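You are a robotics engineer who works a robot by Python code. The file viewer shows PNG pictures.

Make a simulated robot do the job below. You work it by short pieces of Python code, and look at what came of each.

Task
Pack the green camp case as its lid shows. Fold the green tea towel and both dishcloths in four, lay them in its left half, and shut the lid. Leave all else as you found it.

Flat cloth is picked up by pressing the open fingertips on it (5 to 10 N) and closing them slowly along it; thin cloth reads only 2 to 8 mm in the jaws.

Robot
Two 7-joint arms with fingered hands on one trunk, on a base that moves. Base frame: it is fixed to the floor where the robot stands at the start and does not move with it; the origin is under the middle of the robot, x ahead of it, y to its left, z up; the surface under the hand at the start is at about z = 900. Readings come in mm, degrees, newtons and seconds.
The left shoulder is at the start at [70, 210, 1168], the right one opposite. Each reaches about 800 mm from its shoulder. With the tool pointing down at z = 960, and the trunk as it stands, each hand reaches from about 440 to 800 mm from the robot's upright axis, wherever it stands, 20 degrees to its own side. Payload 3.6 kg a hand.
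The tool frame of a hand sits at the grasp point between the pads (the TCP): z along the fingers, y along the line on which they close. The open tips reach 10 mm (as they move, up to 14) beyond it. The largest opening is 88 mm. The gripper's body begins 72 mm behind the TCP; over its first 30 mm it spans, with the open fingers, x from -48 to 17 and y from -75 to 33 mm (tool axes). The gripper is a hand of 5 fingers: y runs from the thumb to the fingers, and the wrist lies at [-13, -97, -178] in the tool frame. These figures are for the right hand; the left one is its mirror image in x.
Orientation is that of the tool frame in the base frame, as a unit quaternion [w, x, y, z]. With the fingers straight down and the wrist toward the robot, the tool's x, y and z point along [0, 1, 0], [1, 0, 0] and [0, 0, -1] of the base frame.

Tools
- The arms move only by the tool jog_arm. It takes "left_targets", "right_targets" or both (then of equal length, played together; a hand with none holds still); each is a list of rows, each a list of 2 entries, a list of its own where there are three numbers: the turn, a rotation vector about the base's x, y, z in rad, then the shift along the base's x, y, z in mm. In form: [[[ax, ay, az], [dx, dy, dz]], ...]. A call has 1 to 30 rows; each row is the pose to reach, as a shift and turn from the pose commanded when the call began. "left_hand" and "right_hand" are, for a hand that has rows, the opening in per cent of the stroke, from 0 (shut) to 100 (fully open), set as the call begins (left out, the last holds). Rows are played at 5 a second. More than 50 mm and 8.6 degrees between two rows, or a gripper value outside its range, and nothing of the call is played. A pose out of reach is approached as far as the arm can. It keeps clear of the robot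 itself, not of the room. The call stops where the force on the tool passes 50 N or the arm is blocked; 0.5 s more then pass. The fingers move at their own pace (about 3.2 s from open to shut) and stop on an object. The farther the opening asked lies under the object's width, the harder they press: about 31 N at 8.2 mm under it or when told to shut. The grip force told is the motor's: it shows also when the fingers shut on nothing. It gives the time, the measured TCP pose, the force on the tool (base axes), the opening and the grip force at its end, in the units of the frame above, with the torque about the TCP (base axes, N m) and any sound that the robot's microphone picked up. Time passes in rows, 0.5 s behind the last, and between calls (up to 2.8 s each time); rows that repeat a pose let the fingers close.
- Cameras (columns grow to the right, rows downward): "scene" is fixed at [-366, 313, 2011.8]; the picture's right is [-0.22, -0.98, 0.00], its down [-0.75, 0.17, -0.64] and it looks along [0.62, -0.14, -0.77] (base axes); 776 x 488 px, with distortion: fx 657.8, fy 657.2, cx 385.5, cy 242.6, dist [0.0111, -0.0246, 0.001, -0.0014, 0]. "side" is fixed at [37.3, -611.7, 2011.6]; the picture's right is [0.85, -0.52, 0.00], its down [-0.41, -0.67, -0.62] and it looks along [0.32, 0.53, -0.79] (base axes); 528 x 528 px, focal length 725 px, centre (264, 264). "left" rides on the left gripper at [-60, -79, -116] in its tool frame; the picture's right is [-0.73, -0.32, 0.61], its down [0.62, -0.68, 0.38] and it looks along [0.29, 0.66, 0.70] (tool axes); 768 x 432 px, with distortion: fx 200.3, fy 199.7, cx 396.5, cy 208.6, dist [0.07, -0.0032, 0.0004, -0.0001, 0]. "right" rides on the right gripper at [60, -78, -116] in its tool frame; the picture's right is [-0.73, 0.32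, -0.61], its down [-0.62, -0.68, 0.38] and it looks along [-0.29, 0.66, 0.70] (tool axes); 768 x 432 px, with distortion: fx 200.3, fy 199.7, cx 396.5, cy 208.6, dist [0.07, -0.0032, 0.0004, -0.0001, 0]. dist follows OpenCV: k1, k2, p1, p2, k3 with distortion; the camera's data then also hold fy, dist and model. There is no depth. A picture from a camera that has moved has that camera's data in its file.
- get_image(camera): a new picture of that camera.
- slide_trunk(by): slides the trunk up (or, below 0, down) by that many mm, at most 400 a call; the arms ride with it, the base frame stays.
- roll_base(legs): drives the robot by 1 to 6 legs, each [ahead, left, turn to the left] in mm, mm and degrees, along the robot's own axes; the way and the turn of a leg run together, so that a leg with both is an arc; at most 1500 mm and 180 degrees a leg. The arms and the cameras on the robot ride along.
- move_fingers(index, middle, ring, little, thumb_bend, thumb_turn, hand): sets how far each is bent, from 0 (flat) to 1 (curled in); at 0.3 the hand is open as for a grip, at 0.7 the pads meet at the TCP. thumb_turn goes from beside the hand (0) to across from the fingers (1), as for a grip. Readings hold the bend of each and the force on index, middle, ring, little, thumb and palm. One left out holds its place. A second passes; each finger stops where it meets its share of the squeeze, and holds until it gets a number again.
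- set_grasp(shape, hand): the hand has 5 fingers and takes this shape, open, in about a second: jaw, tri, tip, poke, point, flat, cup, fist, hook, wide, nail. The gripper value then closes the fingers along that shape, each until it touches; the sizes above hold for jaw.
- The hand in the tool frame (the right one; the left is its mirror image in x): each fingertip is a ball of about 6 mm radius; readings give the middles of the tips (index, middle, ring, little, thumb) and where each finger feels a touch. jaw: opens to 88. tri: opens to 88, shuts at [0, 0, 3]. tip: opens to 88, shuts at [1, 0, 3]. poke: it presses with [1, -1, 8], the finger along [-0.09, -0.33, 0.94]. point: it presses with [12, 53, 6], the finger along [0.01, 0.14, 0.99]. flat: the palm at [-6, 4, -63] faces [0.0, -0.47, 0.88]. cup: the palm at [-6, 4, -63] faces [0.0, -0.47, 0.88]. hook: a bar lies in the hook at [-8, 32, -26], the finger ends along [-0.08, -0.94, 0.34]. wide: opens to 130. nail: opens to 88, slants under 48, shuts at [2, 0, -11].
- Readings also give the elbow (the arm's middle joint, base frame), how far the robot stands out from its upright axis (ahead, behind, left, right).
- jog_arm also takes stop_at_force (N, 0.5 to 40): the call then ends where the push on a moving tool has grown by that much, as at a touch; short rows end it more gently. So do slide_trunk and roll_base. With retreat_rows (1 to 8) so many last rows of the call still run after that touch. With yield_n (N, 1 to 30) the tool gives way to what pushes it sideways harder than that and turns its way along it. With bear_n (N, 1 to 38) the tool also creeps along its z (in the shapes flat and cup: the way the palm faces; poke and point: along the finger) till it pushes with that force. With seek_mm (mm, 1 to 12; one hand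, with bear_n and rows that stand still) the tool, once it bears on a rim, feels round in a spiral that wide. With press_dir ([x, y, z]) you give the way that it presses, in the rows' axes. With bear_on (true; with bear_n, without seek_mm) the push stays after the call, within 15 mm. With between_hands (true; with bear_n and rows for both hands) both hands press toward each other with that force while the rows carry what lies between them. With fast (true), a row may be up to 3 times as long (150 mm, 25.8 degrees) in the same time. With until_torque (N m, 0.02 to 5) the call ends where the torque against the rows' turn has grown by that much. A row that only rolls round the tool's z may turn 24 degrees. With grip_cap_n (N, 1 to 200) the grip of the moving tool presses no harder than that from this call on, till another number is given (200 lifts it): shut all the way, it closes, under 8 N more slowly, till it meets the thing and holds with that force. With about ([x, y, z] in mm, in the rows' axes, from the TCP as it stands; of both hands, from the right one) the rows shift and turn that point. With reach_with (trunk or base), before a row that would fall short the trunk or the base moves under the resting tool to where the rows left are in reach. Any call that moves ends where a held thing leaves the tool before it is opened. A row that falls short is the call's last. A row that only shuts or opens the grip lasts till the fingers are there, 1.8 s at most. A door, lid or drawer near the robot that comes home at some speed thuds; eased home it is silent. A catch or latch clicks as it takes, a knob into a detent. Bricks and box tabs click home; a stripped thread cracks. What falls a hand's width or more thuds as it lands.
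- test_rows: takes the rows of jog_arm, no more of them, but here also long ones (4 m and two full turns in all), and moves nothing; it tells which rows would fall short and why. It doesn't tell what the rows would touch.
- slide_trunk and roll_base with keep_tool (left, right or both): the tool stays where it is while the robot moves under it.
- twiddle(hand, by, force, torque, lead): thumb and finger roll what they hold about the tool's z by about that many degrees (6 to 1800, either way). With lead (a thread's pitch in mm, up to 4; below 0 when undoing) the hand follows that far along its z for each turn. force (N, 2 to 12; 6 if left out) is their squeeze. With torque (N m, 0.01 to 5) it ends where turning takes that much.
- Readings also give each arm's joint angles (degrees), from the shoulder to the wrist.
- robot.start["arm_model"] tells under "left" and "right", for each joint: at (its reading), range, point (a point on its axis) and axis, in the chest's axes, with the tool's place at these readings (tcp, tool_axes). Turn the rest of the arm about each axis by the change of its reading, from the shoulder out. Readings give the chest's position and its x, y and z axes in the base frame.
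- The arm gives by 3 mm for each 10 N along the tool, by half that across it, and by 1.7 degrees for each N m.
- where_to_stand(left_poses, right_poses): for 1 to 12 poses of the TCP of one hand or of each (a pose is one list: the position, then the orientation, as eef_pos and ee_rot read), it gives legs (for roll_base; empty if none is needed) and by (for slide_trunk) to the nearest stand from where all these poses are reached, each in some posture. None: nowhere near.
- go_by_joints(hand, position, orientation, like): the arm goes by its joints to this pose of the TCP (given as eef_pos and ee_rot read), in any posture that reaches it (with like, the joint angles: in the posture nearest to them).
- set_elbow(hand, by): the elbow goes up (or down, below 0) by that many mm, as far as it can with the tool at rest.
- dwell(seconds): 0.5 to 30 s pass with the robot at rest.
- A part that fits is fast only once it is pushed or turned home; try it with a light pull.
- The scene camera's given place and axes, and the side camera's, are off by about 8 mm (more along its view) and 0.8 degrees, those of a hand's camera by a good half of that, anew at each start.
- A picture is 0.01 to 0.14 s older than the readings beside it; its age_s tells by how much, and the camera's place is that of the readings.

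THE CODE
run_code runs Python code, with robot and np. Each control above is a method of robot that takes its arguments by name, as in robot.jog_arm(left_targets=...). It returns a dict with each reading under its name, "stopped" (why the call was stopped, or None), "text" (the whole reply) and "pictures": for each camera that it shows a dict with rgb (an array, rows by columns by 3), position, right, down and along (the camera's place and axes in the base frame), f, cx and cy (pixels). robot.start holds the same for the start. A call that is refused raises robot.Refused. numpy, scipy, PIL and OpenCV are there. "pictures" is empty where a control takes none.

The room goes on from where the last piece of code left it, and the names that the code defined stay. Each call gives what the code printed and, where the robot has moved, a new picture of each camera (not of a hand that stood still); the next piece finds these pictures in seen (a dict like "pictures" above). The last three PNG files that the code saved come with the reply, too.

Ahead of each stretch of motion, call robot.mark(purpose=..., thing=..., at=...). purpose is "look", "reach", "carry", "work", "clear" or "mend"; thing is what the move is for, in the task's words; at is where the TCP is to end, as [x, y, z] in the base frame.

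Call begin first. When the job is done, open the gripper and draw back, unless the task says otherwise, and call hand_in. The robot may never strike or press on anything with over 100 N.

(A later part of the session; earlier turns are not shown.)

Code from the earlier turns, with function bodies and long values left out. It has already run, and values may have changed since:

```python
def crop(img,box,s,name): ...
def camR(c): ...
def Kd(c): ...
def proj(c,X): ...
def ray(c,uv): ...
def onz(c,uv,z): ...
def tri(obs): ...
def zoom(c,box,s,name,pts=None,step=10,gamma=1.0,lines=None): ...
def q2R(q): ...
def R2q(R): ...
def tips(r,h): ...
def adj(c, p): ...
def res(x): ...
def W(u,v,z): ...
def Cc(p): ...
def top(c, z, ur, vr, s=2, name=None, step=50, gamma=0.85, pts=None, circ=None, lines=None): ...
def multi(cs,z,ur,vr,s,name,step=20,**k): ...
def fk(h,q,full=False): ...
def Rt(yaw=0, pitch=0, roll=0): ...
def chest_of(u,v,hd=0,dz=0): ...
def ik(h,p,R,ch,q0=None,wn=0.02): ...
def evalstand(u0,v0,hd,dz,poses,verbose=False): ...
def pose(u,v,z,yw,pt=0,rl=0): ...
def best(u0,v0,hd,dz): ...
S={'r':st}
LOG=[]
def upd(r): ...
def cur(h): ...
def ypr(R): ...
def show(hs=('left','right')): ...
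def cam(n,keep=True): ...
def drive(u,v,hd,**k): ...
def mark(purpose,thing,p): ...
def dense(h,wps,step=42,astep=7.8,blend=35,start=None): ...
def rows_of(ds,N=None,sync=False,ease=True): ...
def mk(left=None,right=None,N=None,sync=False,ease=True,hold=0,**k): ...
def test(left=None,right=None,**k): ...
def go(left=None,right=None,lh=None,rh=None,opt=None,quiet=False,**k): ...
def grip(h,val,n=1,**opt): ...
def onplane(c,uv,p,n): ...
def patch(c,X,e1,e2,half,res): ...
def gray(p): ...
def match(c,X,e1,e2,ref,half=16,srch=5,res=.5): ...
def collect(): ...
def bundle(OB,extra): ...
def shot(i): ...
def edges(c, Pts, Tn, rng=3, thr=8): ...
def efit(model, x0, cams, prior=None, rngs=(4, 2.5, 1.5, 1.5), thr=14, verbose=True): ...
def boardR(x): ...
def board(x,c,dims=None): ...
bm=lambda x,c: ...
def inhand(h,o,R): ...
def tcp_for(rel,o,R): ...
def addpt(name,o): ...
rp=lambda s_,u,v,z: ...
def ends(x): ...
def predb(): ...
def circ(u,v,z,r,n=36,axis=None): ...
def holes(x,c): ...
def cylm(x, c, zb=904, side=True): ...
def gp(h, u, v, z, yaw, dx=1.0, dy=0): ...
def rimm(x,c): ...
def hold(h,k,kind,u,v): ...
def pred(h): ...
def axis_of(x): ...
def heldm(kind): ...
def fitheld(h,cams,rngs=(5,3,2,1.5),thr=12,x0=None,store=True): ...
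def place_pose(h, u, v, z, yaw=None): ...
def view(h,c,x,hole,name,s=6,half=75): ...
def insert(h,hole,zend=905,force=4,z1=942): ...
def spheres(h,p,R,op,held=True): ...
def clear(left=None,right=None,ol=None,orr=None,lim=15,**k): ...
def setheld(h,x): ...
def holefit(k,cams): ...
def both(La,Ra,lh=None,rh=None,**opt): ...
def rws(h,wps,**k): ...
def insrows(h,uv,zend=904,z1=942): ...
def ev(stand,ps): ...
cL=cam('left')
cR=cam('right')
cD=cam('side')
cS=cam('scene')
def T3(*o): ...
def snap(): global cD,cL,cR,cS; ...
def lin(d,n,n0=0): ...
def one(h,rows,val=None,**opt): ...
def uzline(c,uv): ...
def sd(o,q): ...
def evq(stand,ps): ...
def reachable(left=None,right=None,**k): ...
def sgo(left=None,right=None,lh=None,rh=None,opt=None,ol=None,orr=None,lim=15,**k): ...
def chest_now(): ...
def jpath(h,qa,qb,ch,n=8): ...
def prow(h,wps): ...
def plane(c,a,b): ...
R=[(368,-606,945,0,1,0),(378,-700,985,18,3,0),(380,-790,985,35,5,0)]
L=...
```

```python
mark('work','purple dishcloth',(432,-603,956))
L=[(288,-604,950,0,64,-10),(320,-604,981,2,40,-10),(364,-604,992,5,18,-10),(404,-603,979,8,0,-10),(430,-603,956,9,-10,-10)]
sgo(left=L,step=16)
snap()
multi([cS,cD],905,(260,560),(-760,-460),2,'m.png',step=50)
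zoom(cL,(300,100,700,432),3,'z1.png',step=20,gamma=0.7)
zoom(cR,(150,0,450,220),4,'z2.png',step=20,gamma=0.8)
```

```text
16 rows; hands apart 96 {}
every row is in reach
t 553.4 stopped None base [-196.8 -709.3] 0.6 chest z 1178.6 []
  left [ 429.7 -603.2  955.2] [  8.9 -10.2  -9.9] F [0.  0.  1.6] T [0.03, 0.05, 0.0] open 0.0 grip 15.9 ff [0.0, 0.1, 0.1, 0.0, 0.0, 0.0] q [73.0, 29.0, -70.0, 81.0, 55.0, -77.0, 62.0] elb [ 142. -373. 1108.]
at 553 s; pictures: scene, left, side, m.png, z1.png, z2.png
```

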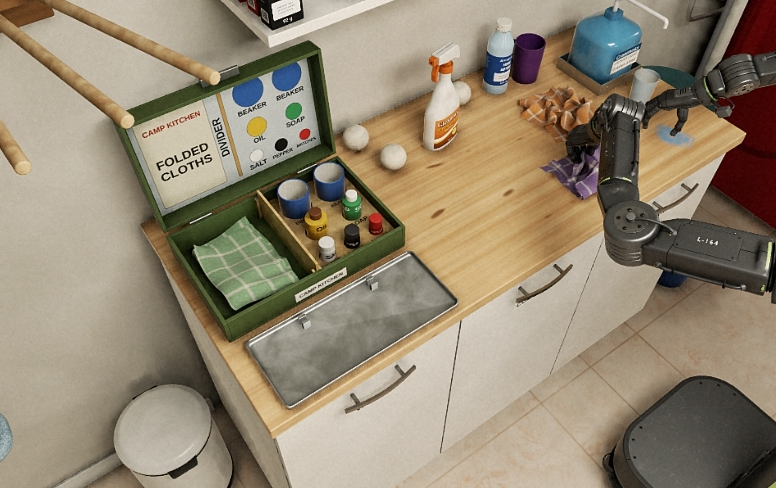

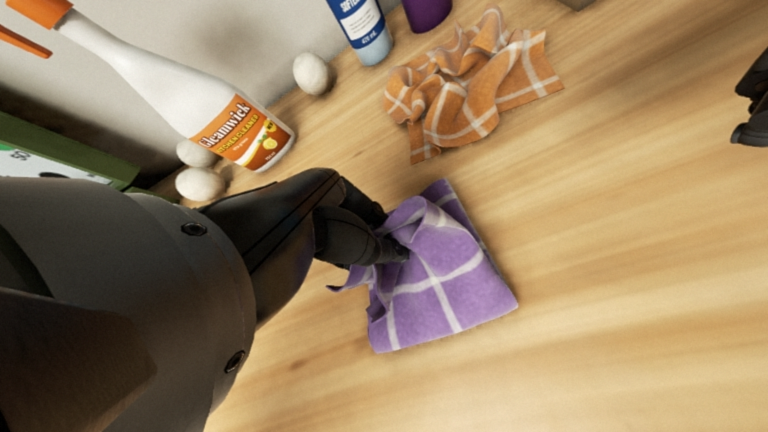

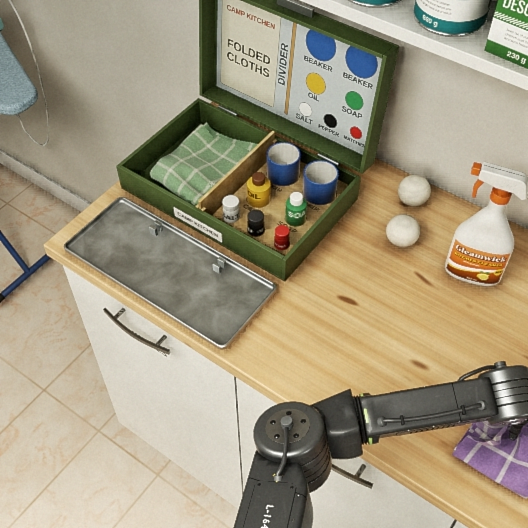

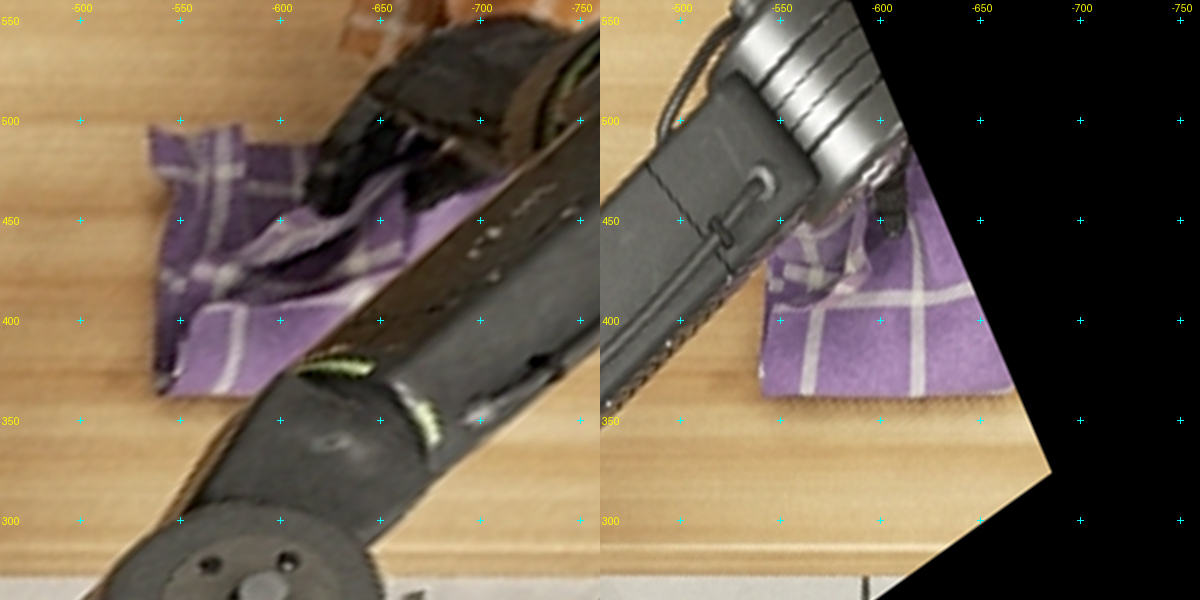

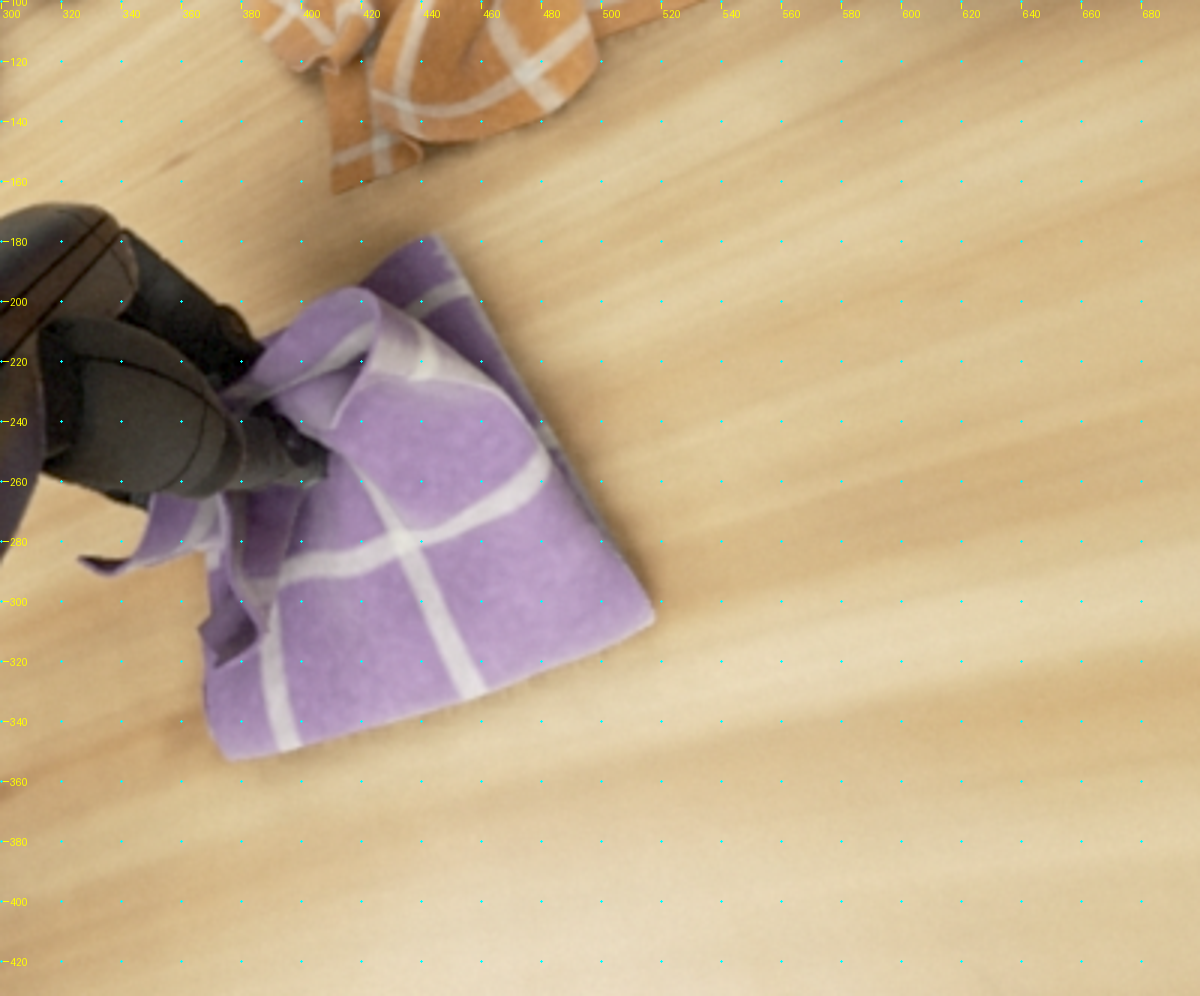

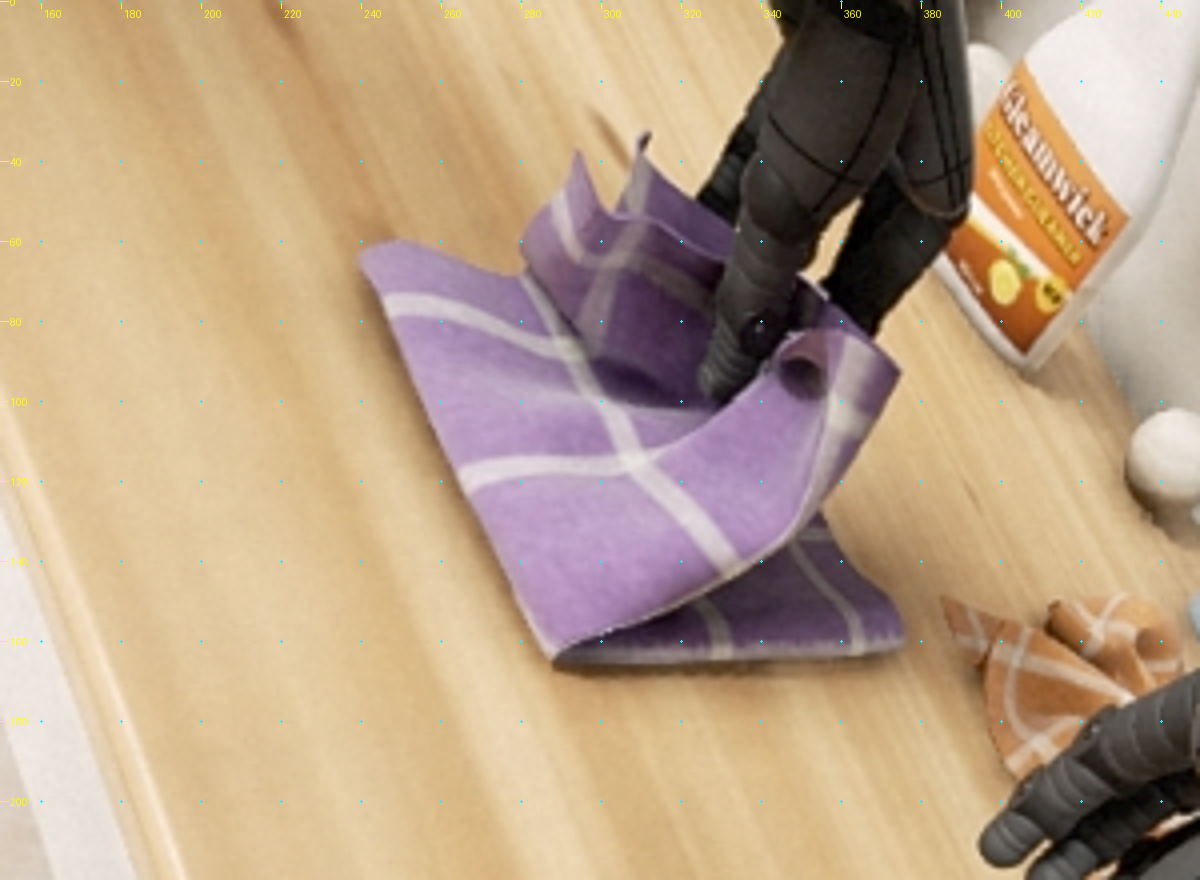

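```python
print(Cc(tips(S['r'],'left')))
mark('work','purple dishcloth',(451,-601,934))
L=[(443,-602,946,-2,-18,-8),(451,-601,934,-10,-26,-6)]
sgo(left=L,step=9)
snap()
print(Cc(tips(S['r'],'left')))
multi([cS,cD],912,(300,560),(-760,-460),2,'m.png',step=50)
zoom(cL,(300,140,560,400),4,'z1.png',step=20,gamma=0.7)
zoom(cR,(200,20,420,200),5,'z2.png',step=20,gamma=0.8)
```

```text
[[ 432.  -609.9  951.8]
 [ 430.7 -597.5  948.5]
 [ 423.6 -581.8  952. ]
 [ 424.5 -566.1  959.3]
 [ 422.2 -605.   952.6]]
5 rows; hands apart 113 {}
every row is in reach
t 555.8 stopped None base [-196.8 -709.3] 0.6 chest z 1178.5 []
  left [ 451.6 -600.5  934.4] [-10.2 -26.   -6.2] F [-0.3  1.2  2.3] T [-0.13, -0.04, 0.01] open 0.0 grip 15.9 ff [0.0, 0.0, 0.0, 0.0, 0.0, 0.0] q [85.0, 13.0, -88.0, 42.0, 87.0, -75.0, 22.0] elb [ 174. -454. 1153.]
[[ 450.6 -607.1  930.3]
 [ 452.7 -596.2  928.7]
 [ 452.7 -578.   933.3]
 [ 460.9 -564.4  940.3]
 [ 443.6 -599.4  933.9]]
at 556 s; pictures: scene, left, side, m.png, z1.png, z2.png
```

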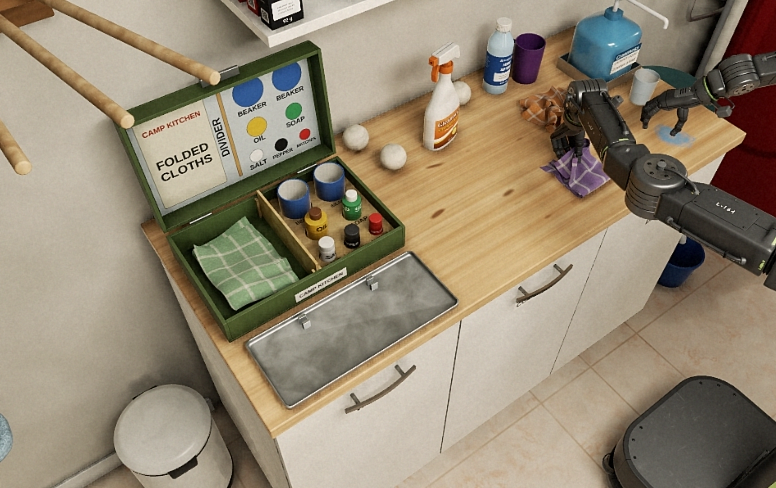

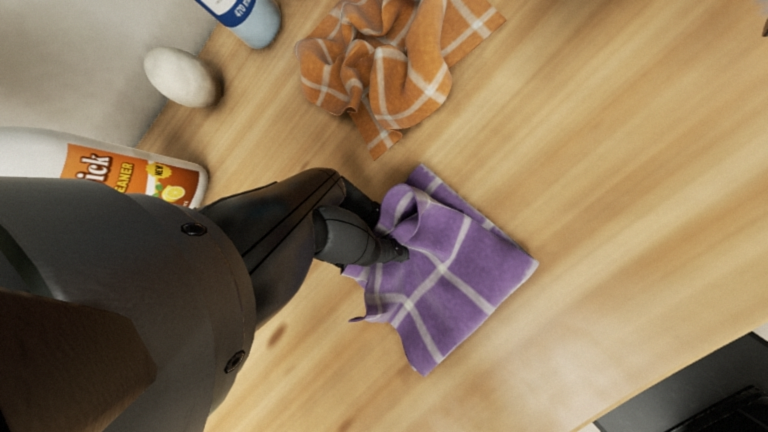

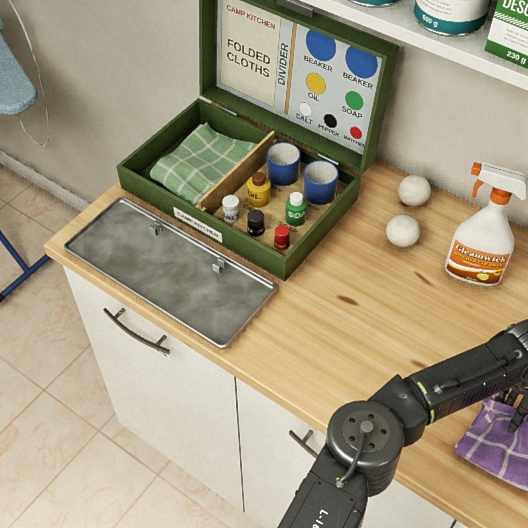

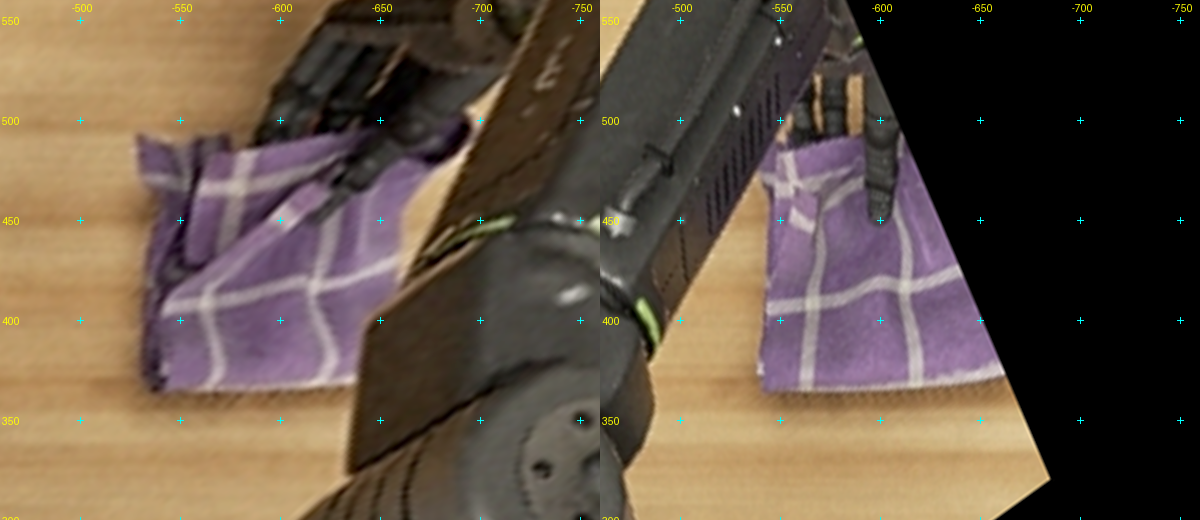

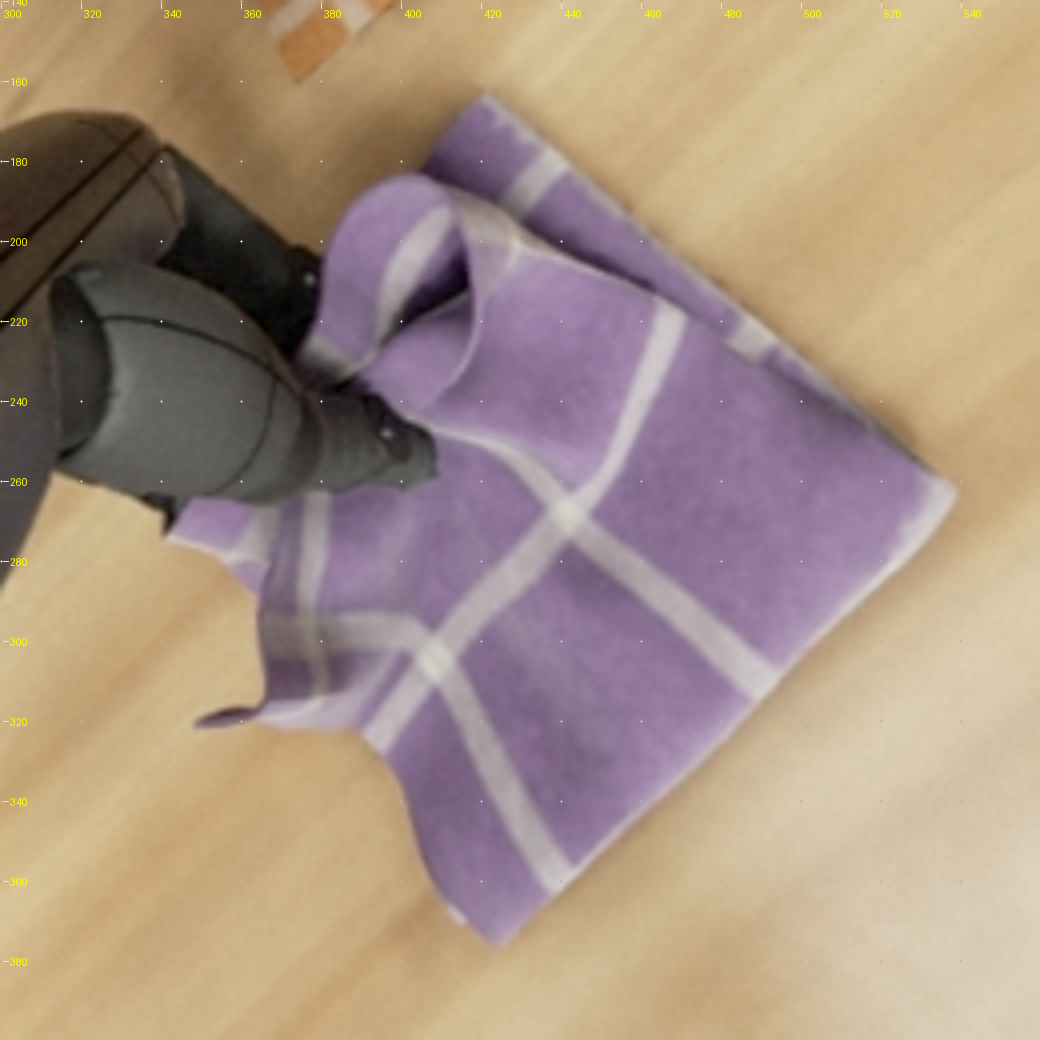

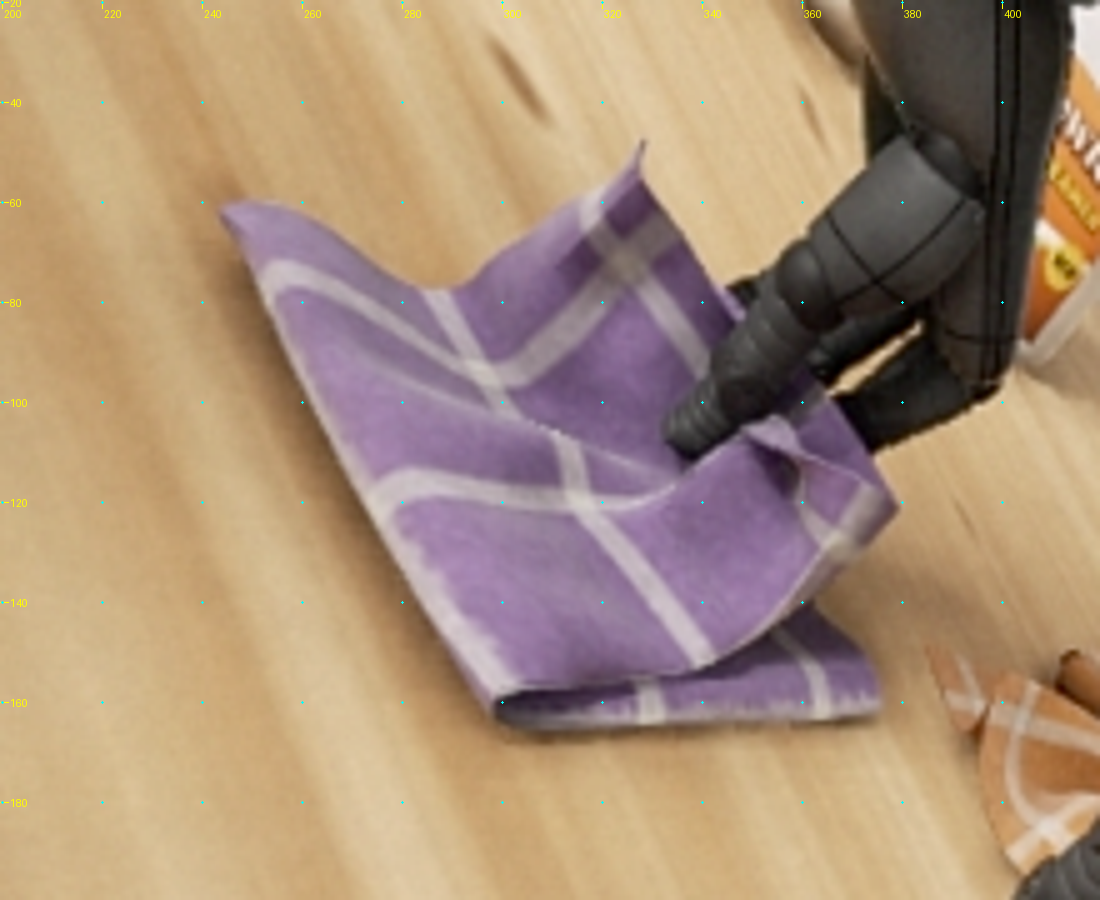

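```python
mark('clear','purple dishcloth',(478,-601,948))
rows=lin((2,0,5),4)+[[[0,0,0],(W(2+k*6.5,0,5+k*2.2)-W(0,0,0)).tolist()] for k in range(1,5)]
one('left',rows,val=38)
snap()
print(Cc(tips(S['r'],'left')))
multi([cS,cD],912,(300,560),(-760,-460),2,'m.png',step=50)
zoom(cL,(320,160,580,420),4,'z1.png',step=20,gamma=0.7)
zoom(cR,(200,20,420,200),5,'z2.png',step=20,gamma=0.8)
```

```text
t 557.8 stopped None base [-196.8 -709.3] 0.6 chest z 1181.7 []
  left [ 474.8 -601.1  946.1] [-10.  -26.   -6.2] F [0.4 0.7 1.8] T [-0.07, 0.06, -0.02] open 33.1 grip 0.0 ff [0.1, 0.0, 0.1, 0.0, 0.1, 0.0] q [86.0, -0.0, -87.0, 14.0, 90.0, -76.0, 6.0] elb [ 176. -528. 1164.]
  right [ 379.5 -790.   982.5] [34.6  4.9  0.5] F [ 0.3 -0.1  0.1] T [0.02, 0.05, 0.01] open 53.8 grip 0.0 ff [0.0, 0.0, 0.0, 0.1, 0.0, 0.0] q [96.0, 42.0, -103.0, 102.0, 68.0, -44.0, 38.0] elb [  124. -1100.  1202.]
[[ 492.4 -608.3  934.3]
 [ 493.5 -596.1  932.4]
 [ 498.1 -582.3  934.1]
 [ 504.8 -569.7  941.1]
 [ 453.  -596.9  954.5]]
at 558 s; pictures: scene, left, side, m.png, z1.png, z2.png
```

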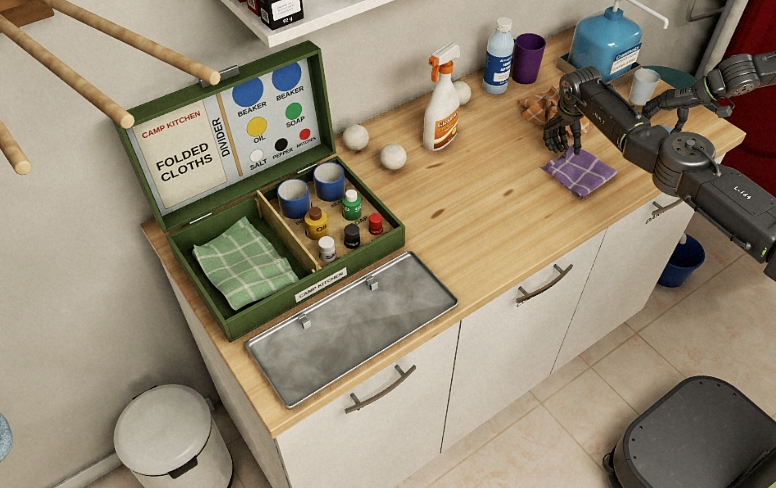

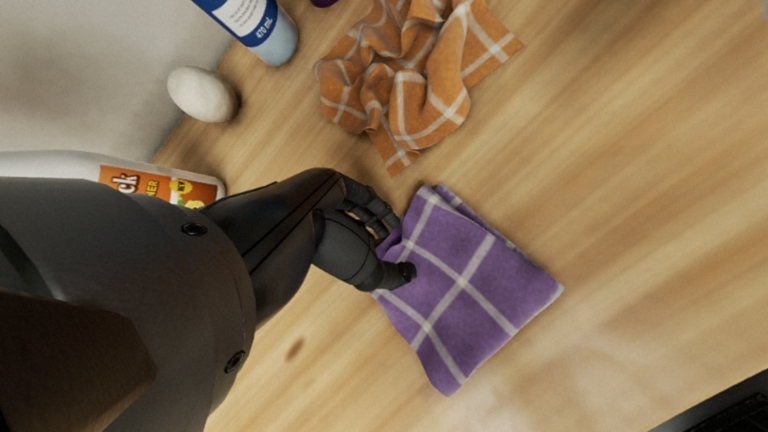

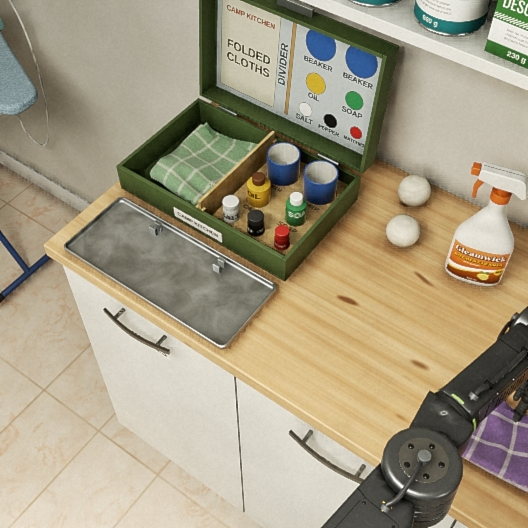

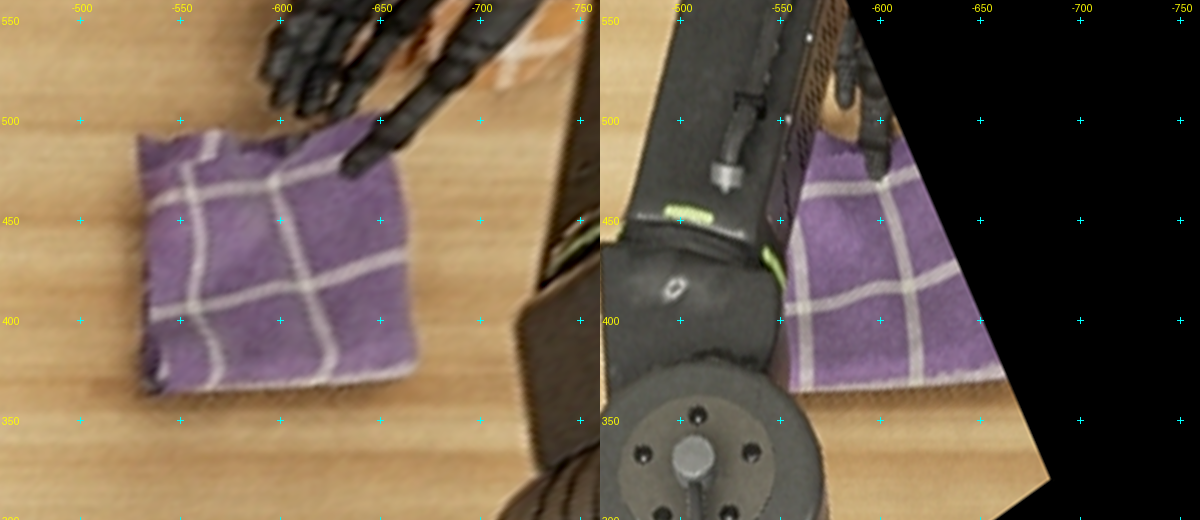

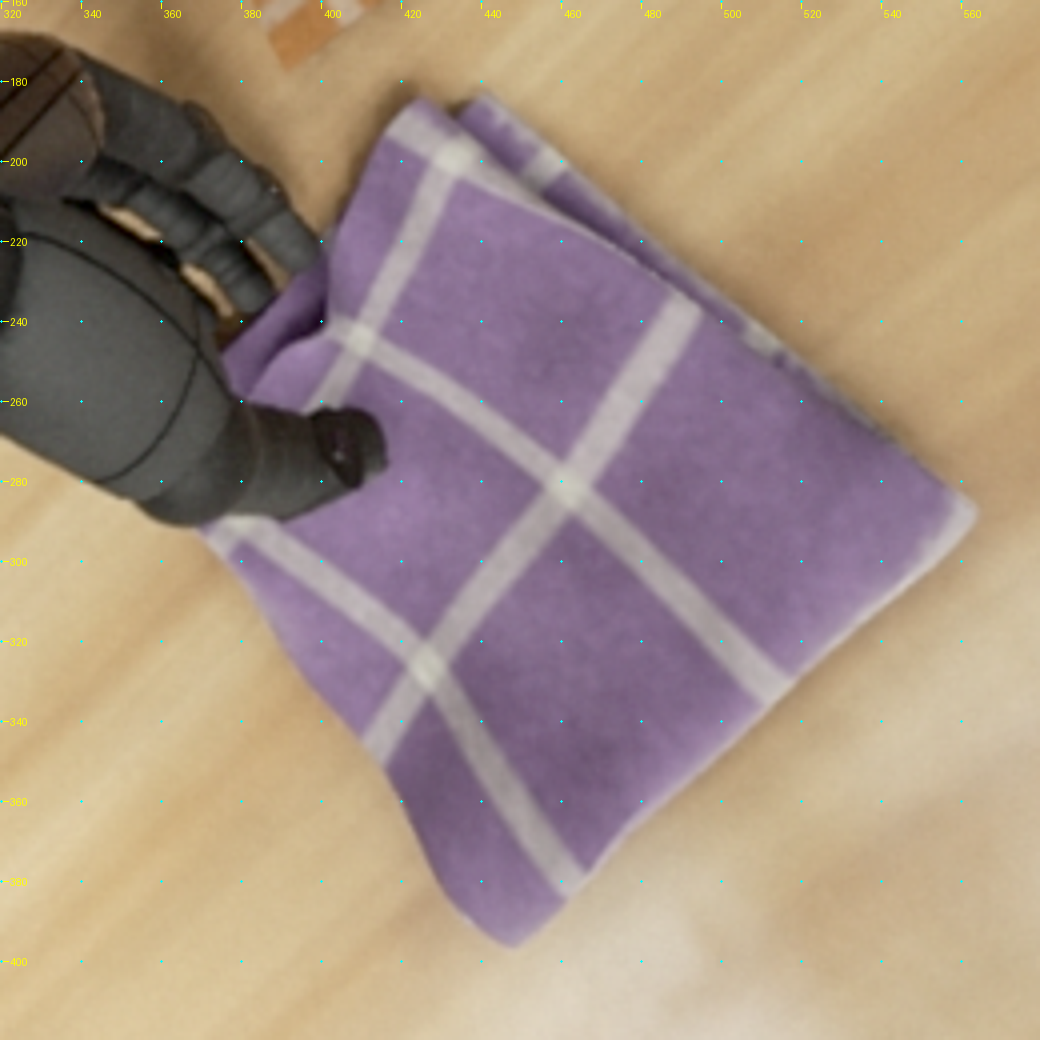

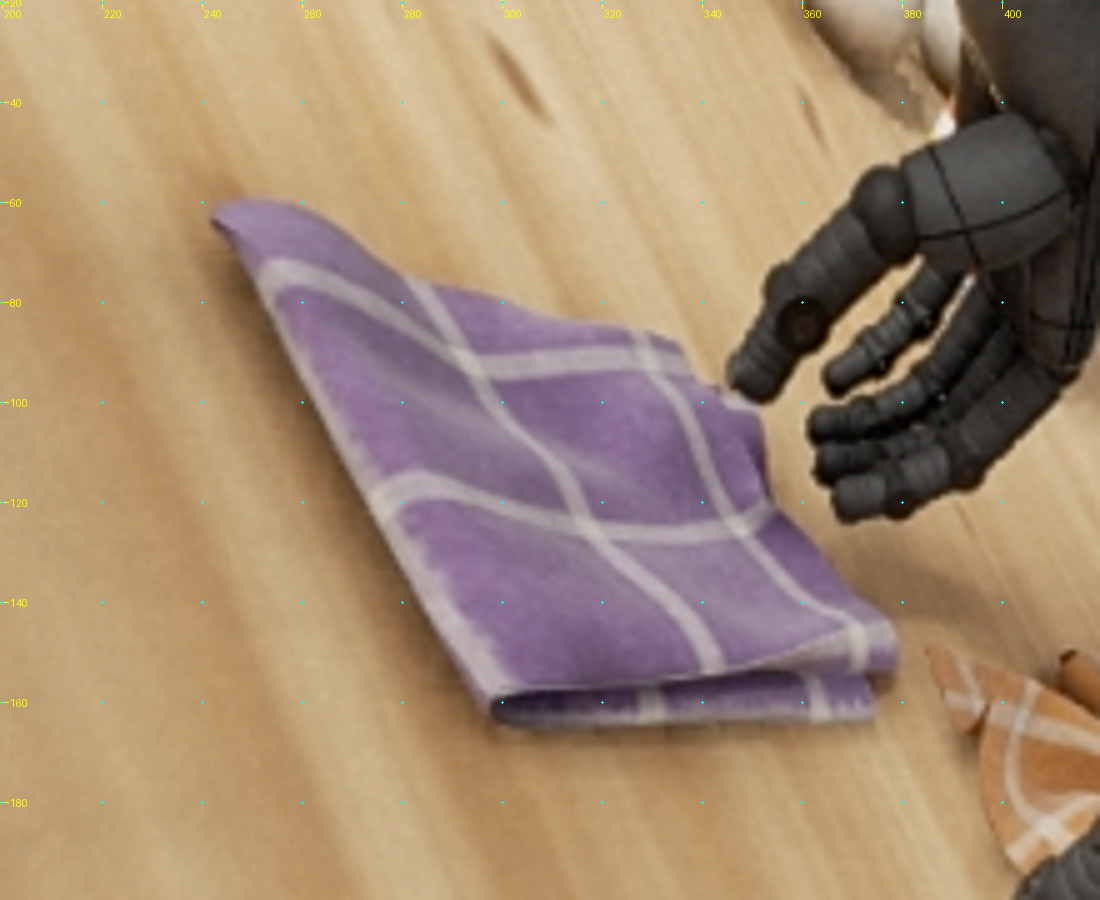

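```python
mark('reach','purple dishcloth',(455,-598,925))
L=[(440,-575,990,-10,-8,-3),(340,-530,1005,-12,20,0),(245,-545,980,-13,55,0),(212,-585,925,-13,84,0)]
R=[(385,-785,990,34,4,0),(410,-730,990,30,2,0),(450,-640,975,25,1,0),(455,-598,925,25,0.6,0)]
sgo(left=L,right=R,lh=80,rh=35,sync=True)
snap()
multi([cS,cD],912,(300,560),(-760,-460),2,'m.png',step=50)
print(Cc(tips(S['r'],'right')))
```

```text
16 rows; hands apart 112 {}
every row is in reach
t 562.6 stopped None base [-196.8 -709.3] 0.6 chest z 1179.0 []
  left [ 210.  -584.5  925.8] [-10.4  84.3  -2.7] F [-1.3 -2.9 -3.9] T [-0.28, -0.42, 0.47] open 70.6 grip 0.0 ff [0.0, 0.0, 0.0, 0.0, 0.1, 0.1] q [23.0, 51.0, -87.0, 116.0, -102.0, -81.0, 123.0] elb [ -45. -280.  980.]
  right [ 455.8 -598.6  924.8] [25.2  0.6 -0.5] F [0.6 0.5 0.4] T [-0.05, 0.09, -0.01] open 30.8 grip 0.0 ff [0.0, 0.0, 0.0, 0.1, 0.1, 0.0] q [85.0, -4.0, -98.0, 50.0, 67.0, -50.0, 39.0] elb [ 177. -869. 1148.]
[[ 473.  -585.   922. ]
 [ 478.3 -598.6  922.3]
 [ 486.1 -610.9  925.5]
 [ 491.  -620.7  935.4]
 [ 435.7 -607.9  922.3]]
at 563 s; pictures: scene, right, left, side, m.png
```

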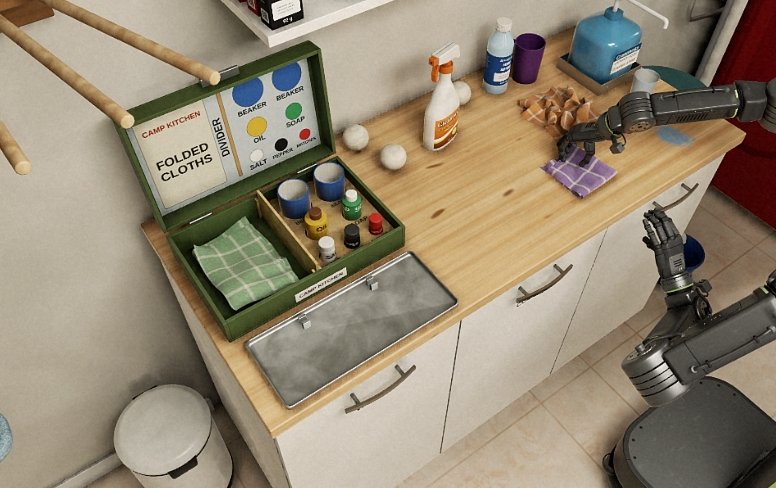

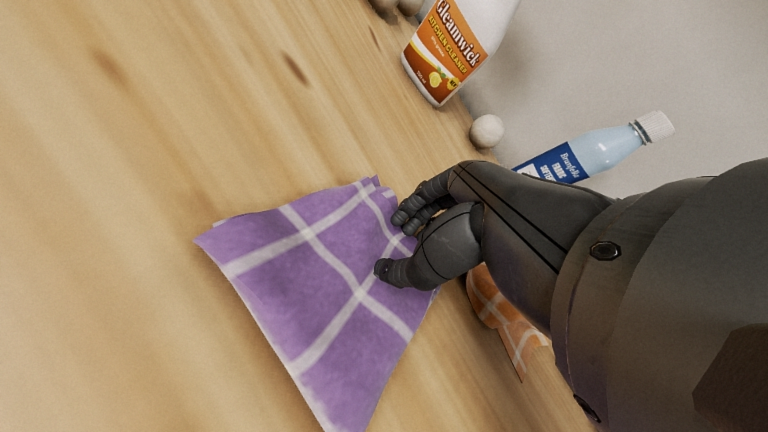

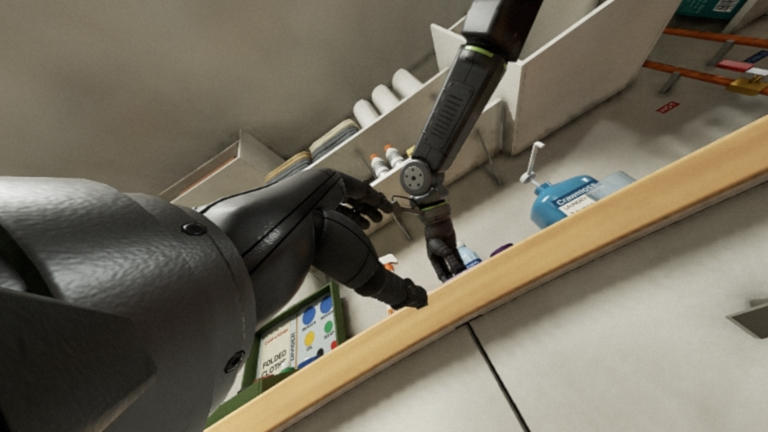

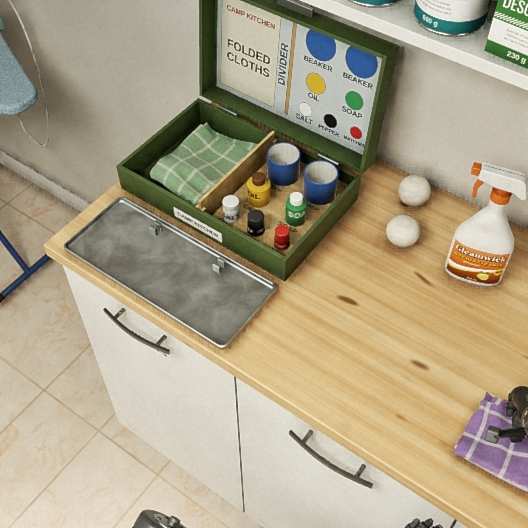

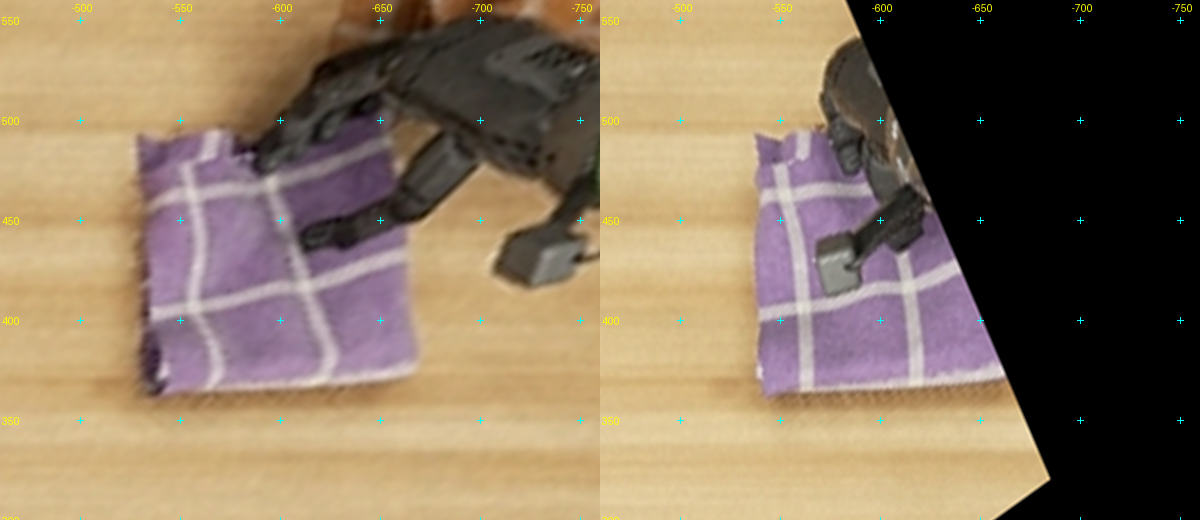

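```python
mark('carry','purple dishcloth',(327,-598,912))
def shift(du,dv,dz=0): return [[0,0,0],(W(du,dv,dz)-W(0,0,0)).tolist()]
rows=[shift(-8,0)]*5+[shift(-8-120*s_,0) for s_ in (0.05,0.15,0.28,0.42,0.56,0.7,0.84,0.95,1)]
one('right',rows,bear_n=5)
snap()
multi([cS,cD],912,(200,460),(-760,-460),2,'m.png',step=50)
zoom(cL,(340,160,600,360),4,'z1.png',step=20,gamma=0.7)
print(Cc(tips(S['r'],'right')))
```

```text
t 566.0 stopped None base [-196.8 -709.3] 0.6 chest z 1179.1 []
  left [ 210.5 -584.5  925.5] [-10.4  84.3  -2.7] F [-1.5 -3.1 -4.5] T [-0.32, -0.47, 0.48] open 70.6 grip 0.0 ff [0.0, 0.0, 0.1, 0.1, 0.0, 0.1] q [23.0, 50.0, -87.0, 115.0, -102.0, -81.0, 123.0] elb [ -44. -281.  980.]
  right [ 327.2 -598.5  911.9] [25.1  0.9 -0.6] F [ 1.1 -0.1  4.5] T [0.09, -0.09, 0.0] open 31.6 grip 0.0 ff [0.1, 0.0, 0.0, 0.0, 0.0, 0.0] q [85.0, 8.0, -100.0, 91.0, 48.0, -63.0, 71.0] elb [ 180. -933. 1147.]
[[ 344.6 -585.2  908.5]
 [ 351.3 -597.5  909.6]
 [ 357.5 -610.8  912.8]
 [ 362.4 -620.7  922.7]
 [ 307.2 -607.8  909.3]]
at 566 s; pictures: scene, right, side, m.png, z1.png
```

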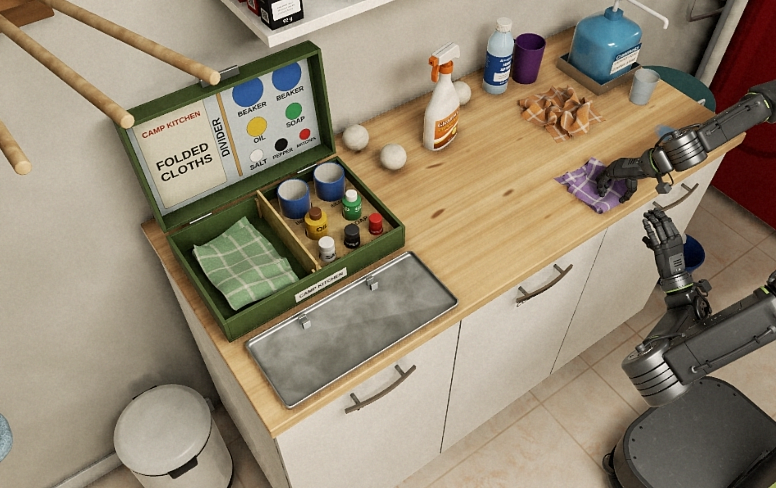

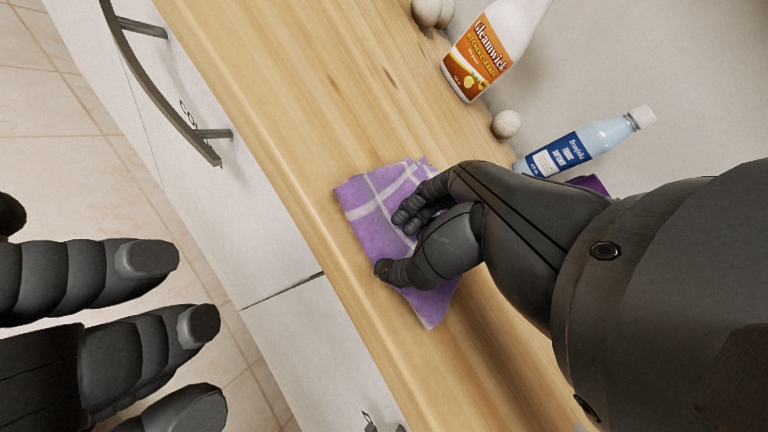

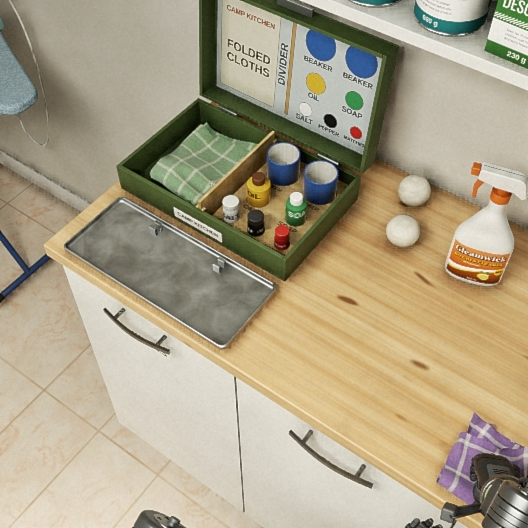

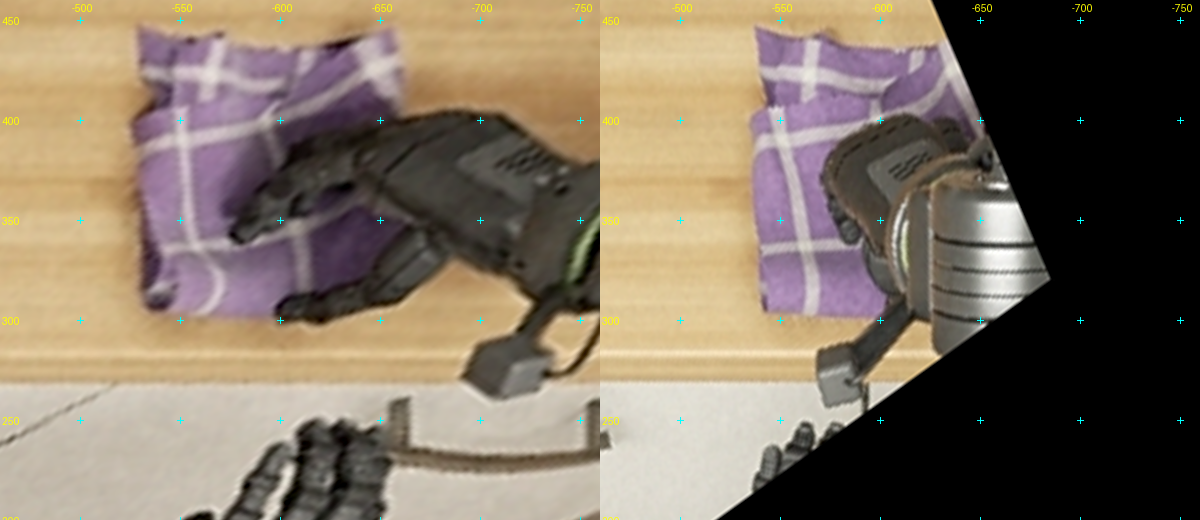

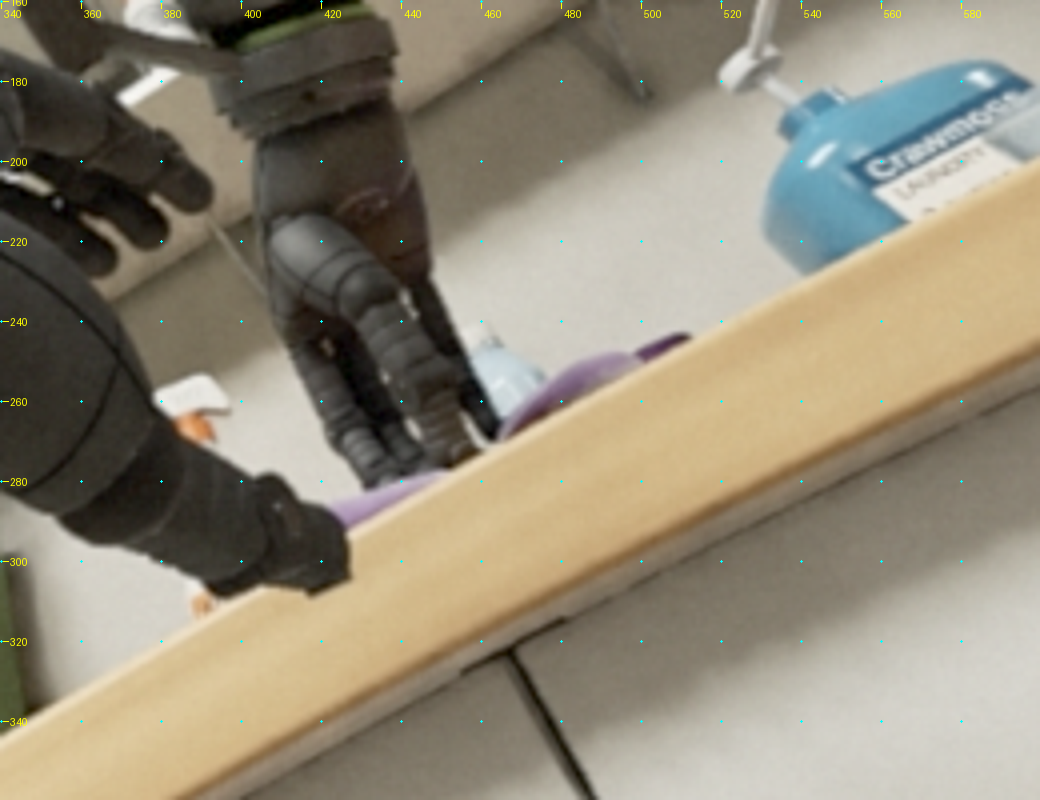

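```python
zoom(cR,(320,140,480,340),5,'z1.png',step=20,gamma=0.7)
zoom(cS,(548,148,648,223),13,'z2.png',step=10,gamma=0.8)
zoom(cD,(428,400,528,520),10,'z3.png',step=10,gamma=0.8)
print(LOG[-1]['text'] if isinstance(LOG[-1],dict) else type(LOG[-1]))
```

```text
time: 566.0
left_eef_pos: [419.0, -458.7, 925.5]
left_ee_rot: [0.435, 0.478, 0.567, 0.511]
left_force: [-0.2, -3.4, -4.5]
left_ft_torque: [-0.11, -0.56, 0.48]
left_opening: 70.6
left_gripper_force: 0.0
left_shape: jaw
left_bend: [0.38, 0.38, 0.38, 0.4, 0.38, 0.98]
left_finger forces: [0.0, 0.0, 0.1, 0.1, 0.0, 0.1]
left_fingertips: [[-5.0, 40.8, 3.8], [9.3, 41.2, 2.6], [23.0, 41.0, 0.3], [35.8, 39.7, -11.9], [0.6, -42.5, 3.6]]
left_joint angles: [23.4, 50.5, -87.2, 115.4, -101.6, -80.7, 122.9]
left_elbow: [67.0, -276.0, 980.0]
right_eef_pos: [532.1, -426.8, 911.9]
right_ee_rot: [0.008, 0.361, 0.933, 0.005]
right_force: [1.1, 0.3, 4.5]
right_ft_torque: [0.12, -0.05, 0.0]
right_opening: 31.6
right_gripper_force: 0.0
right_shape: jaw
right_bend: [0.56, 0.56, 0.56, 0.56, 0.56, 1.0]
right_finger forces: [0.1, 0.0, 0.0, 0.0, 0.0, 0.0]
right_fingertips: [[4.7, 21.3, 3.7], [-9.3, 22.2, 2.7], [-24.0, 22.2, -0.3], [-35.1, 22.6, -10.1], [0.1, -22.1, 2.3]]
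right_joint angles: [84.9, 8.2, -100.2, 90.7, 48.1, -63.0, 71.1]
right_elbow: [525.0, -792.0, 1147.0]
right joints allow a turn about the tool's z of: [70.0, -100.0]
trunk travel left (down, up): [-715.0, 225.0]
robot x, y, heading: [90.9, -730.5, 23.2]
stands out: [580.0, 270.0, 490.0, 280.0]
chest position: [92.5, -730.2, 1179.1]
chest axes: [[0.9191, 0.394, -0.0021], [-0.394, 0.9191, -0.0009], [0.0016, 0.0017, 1.0]]
at 566 s; pictures: z1.png, z2.png, z3.png
```

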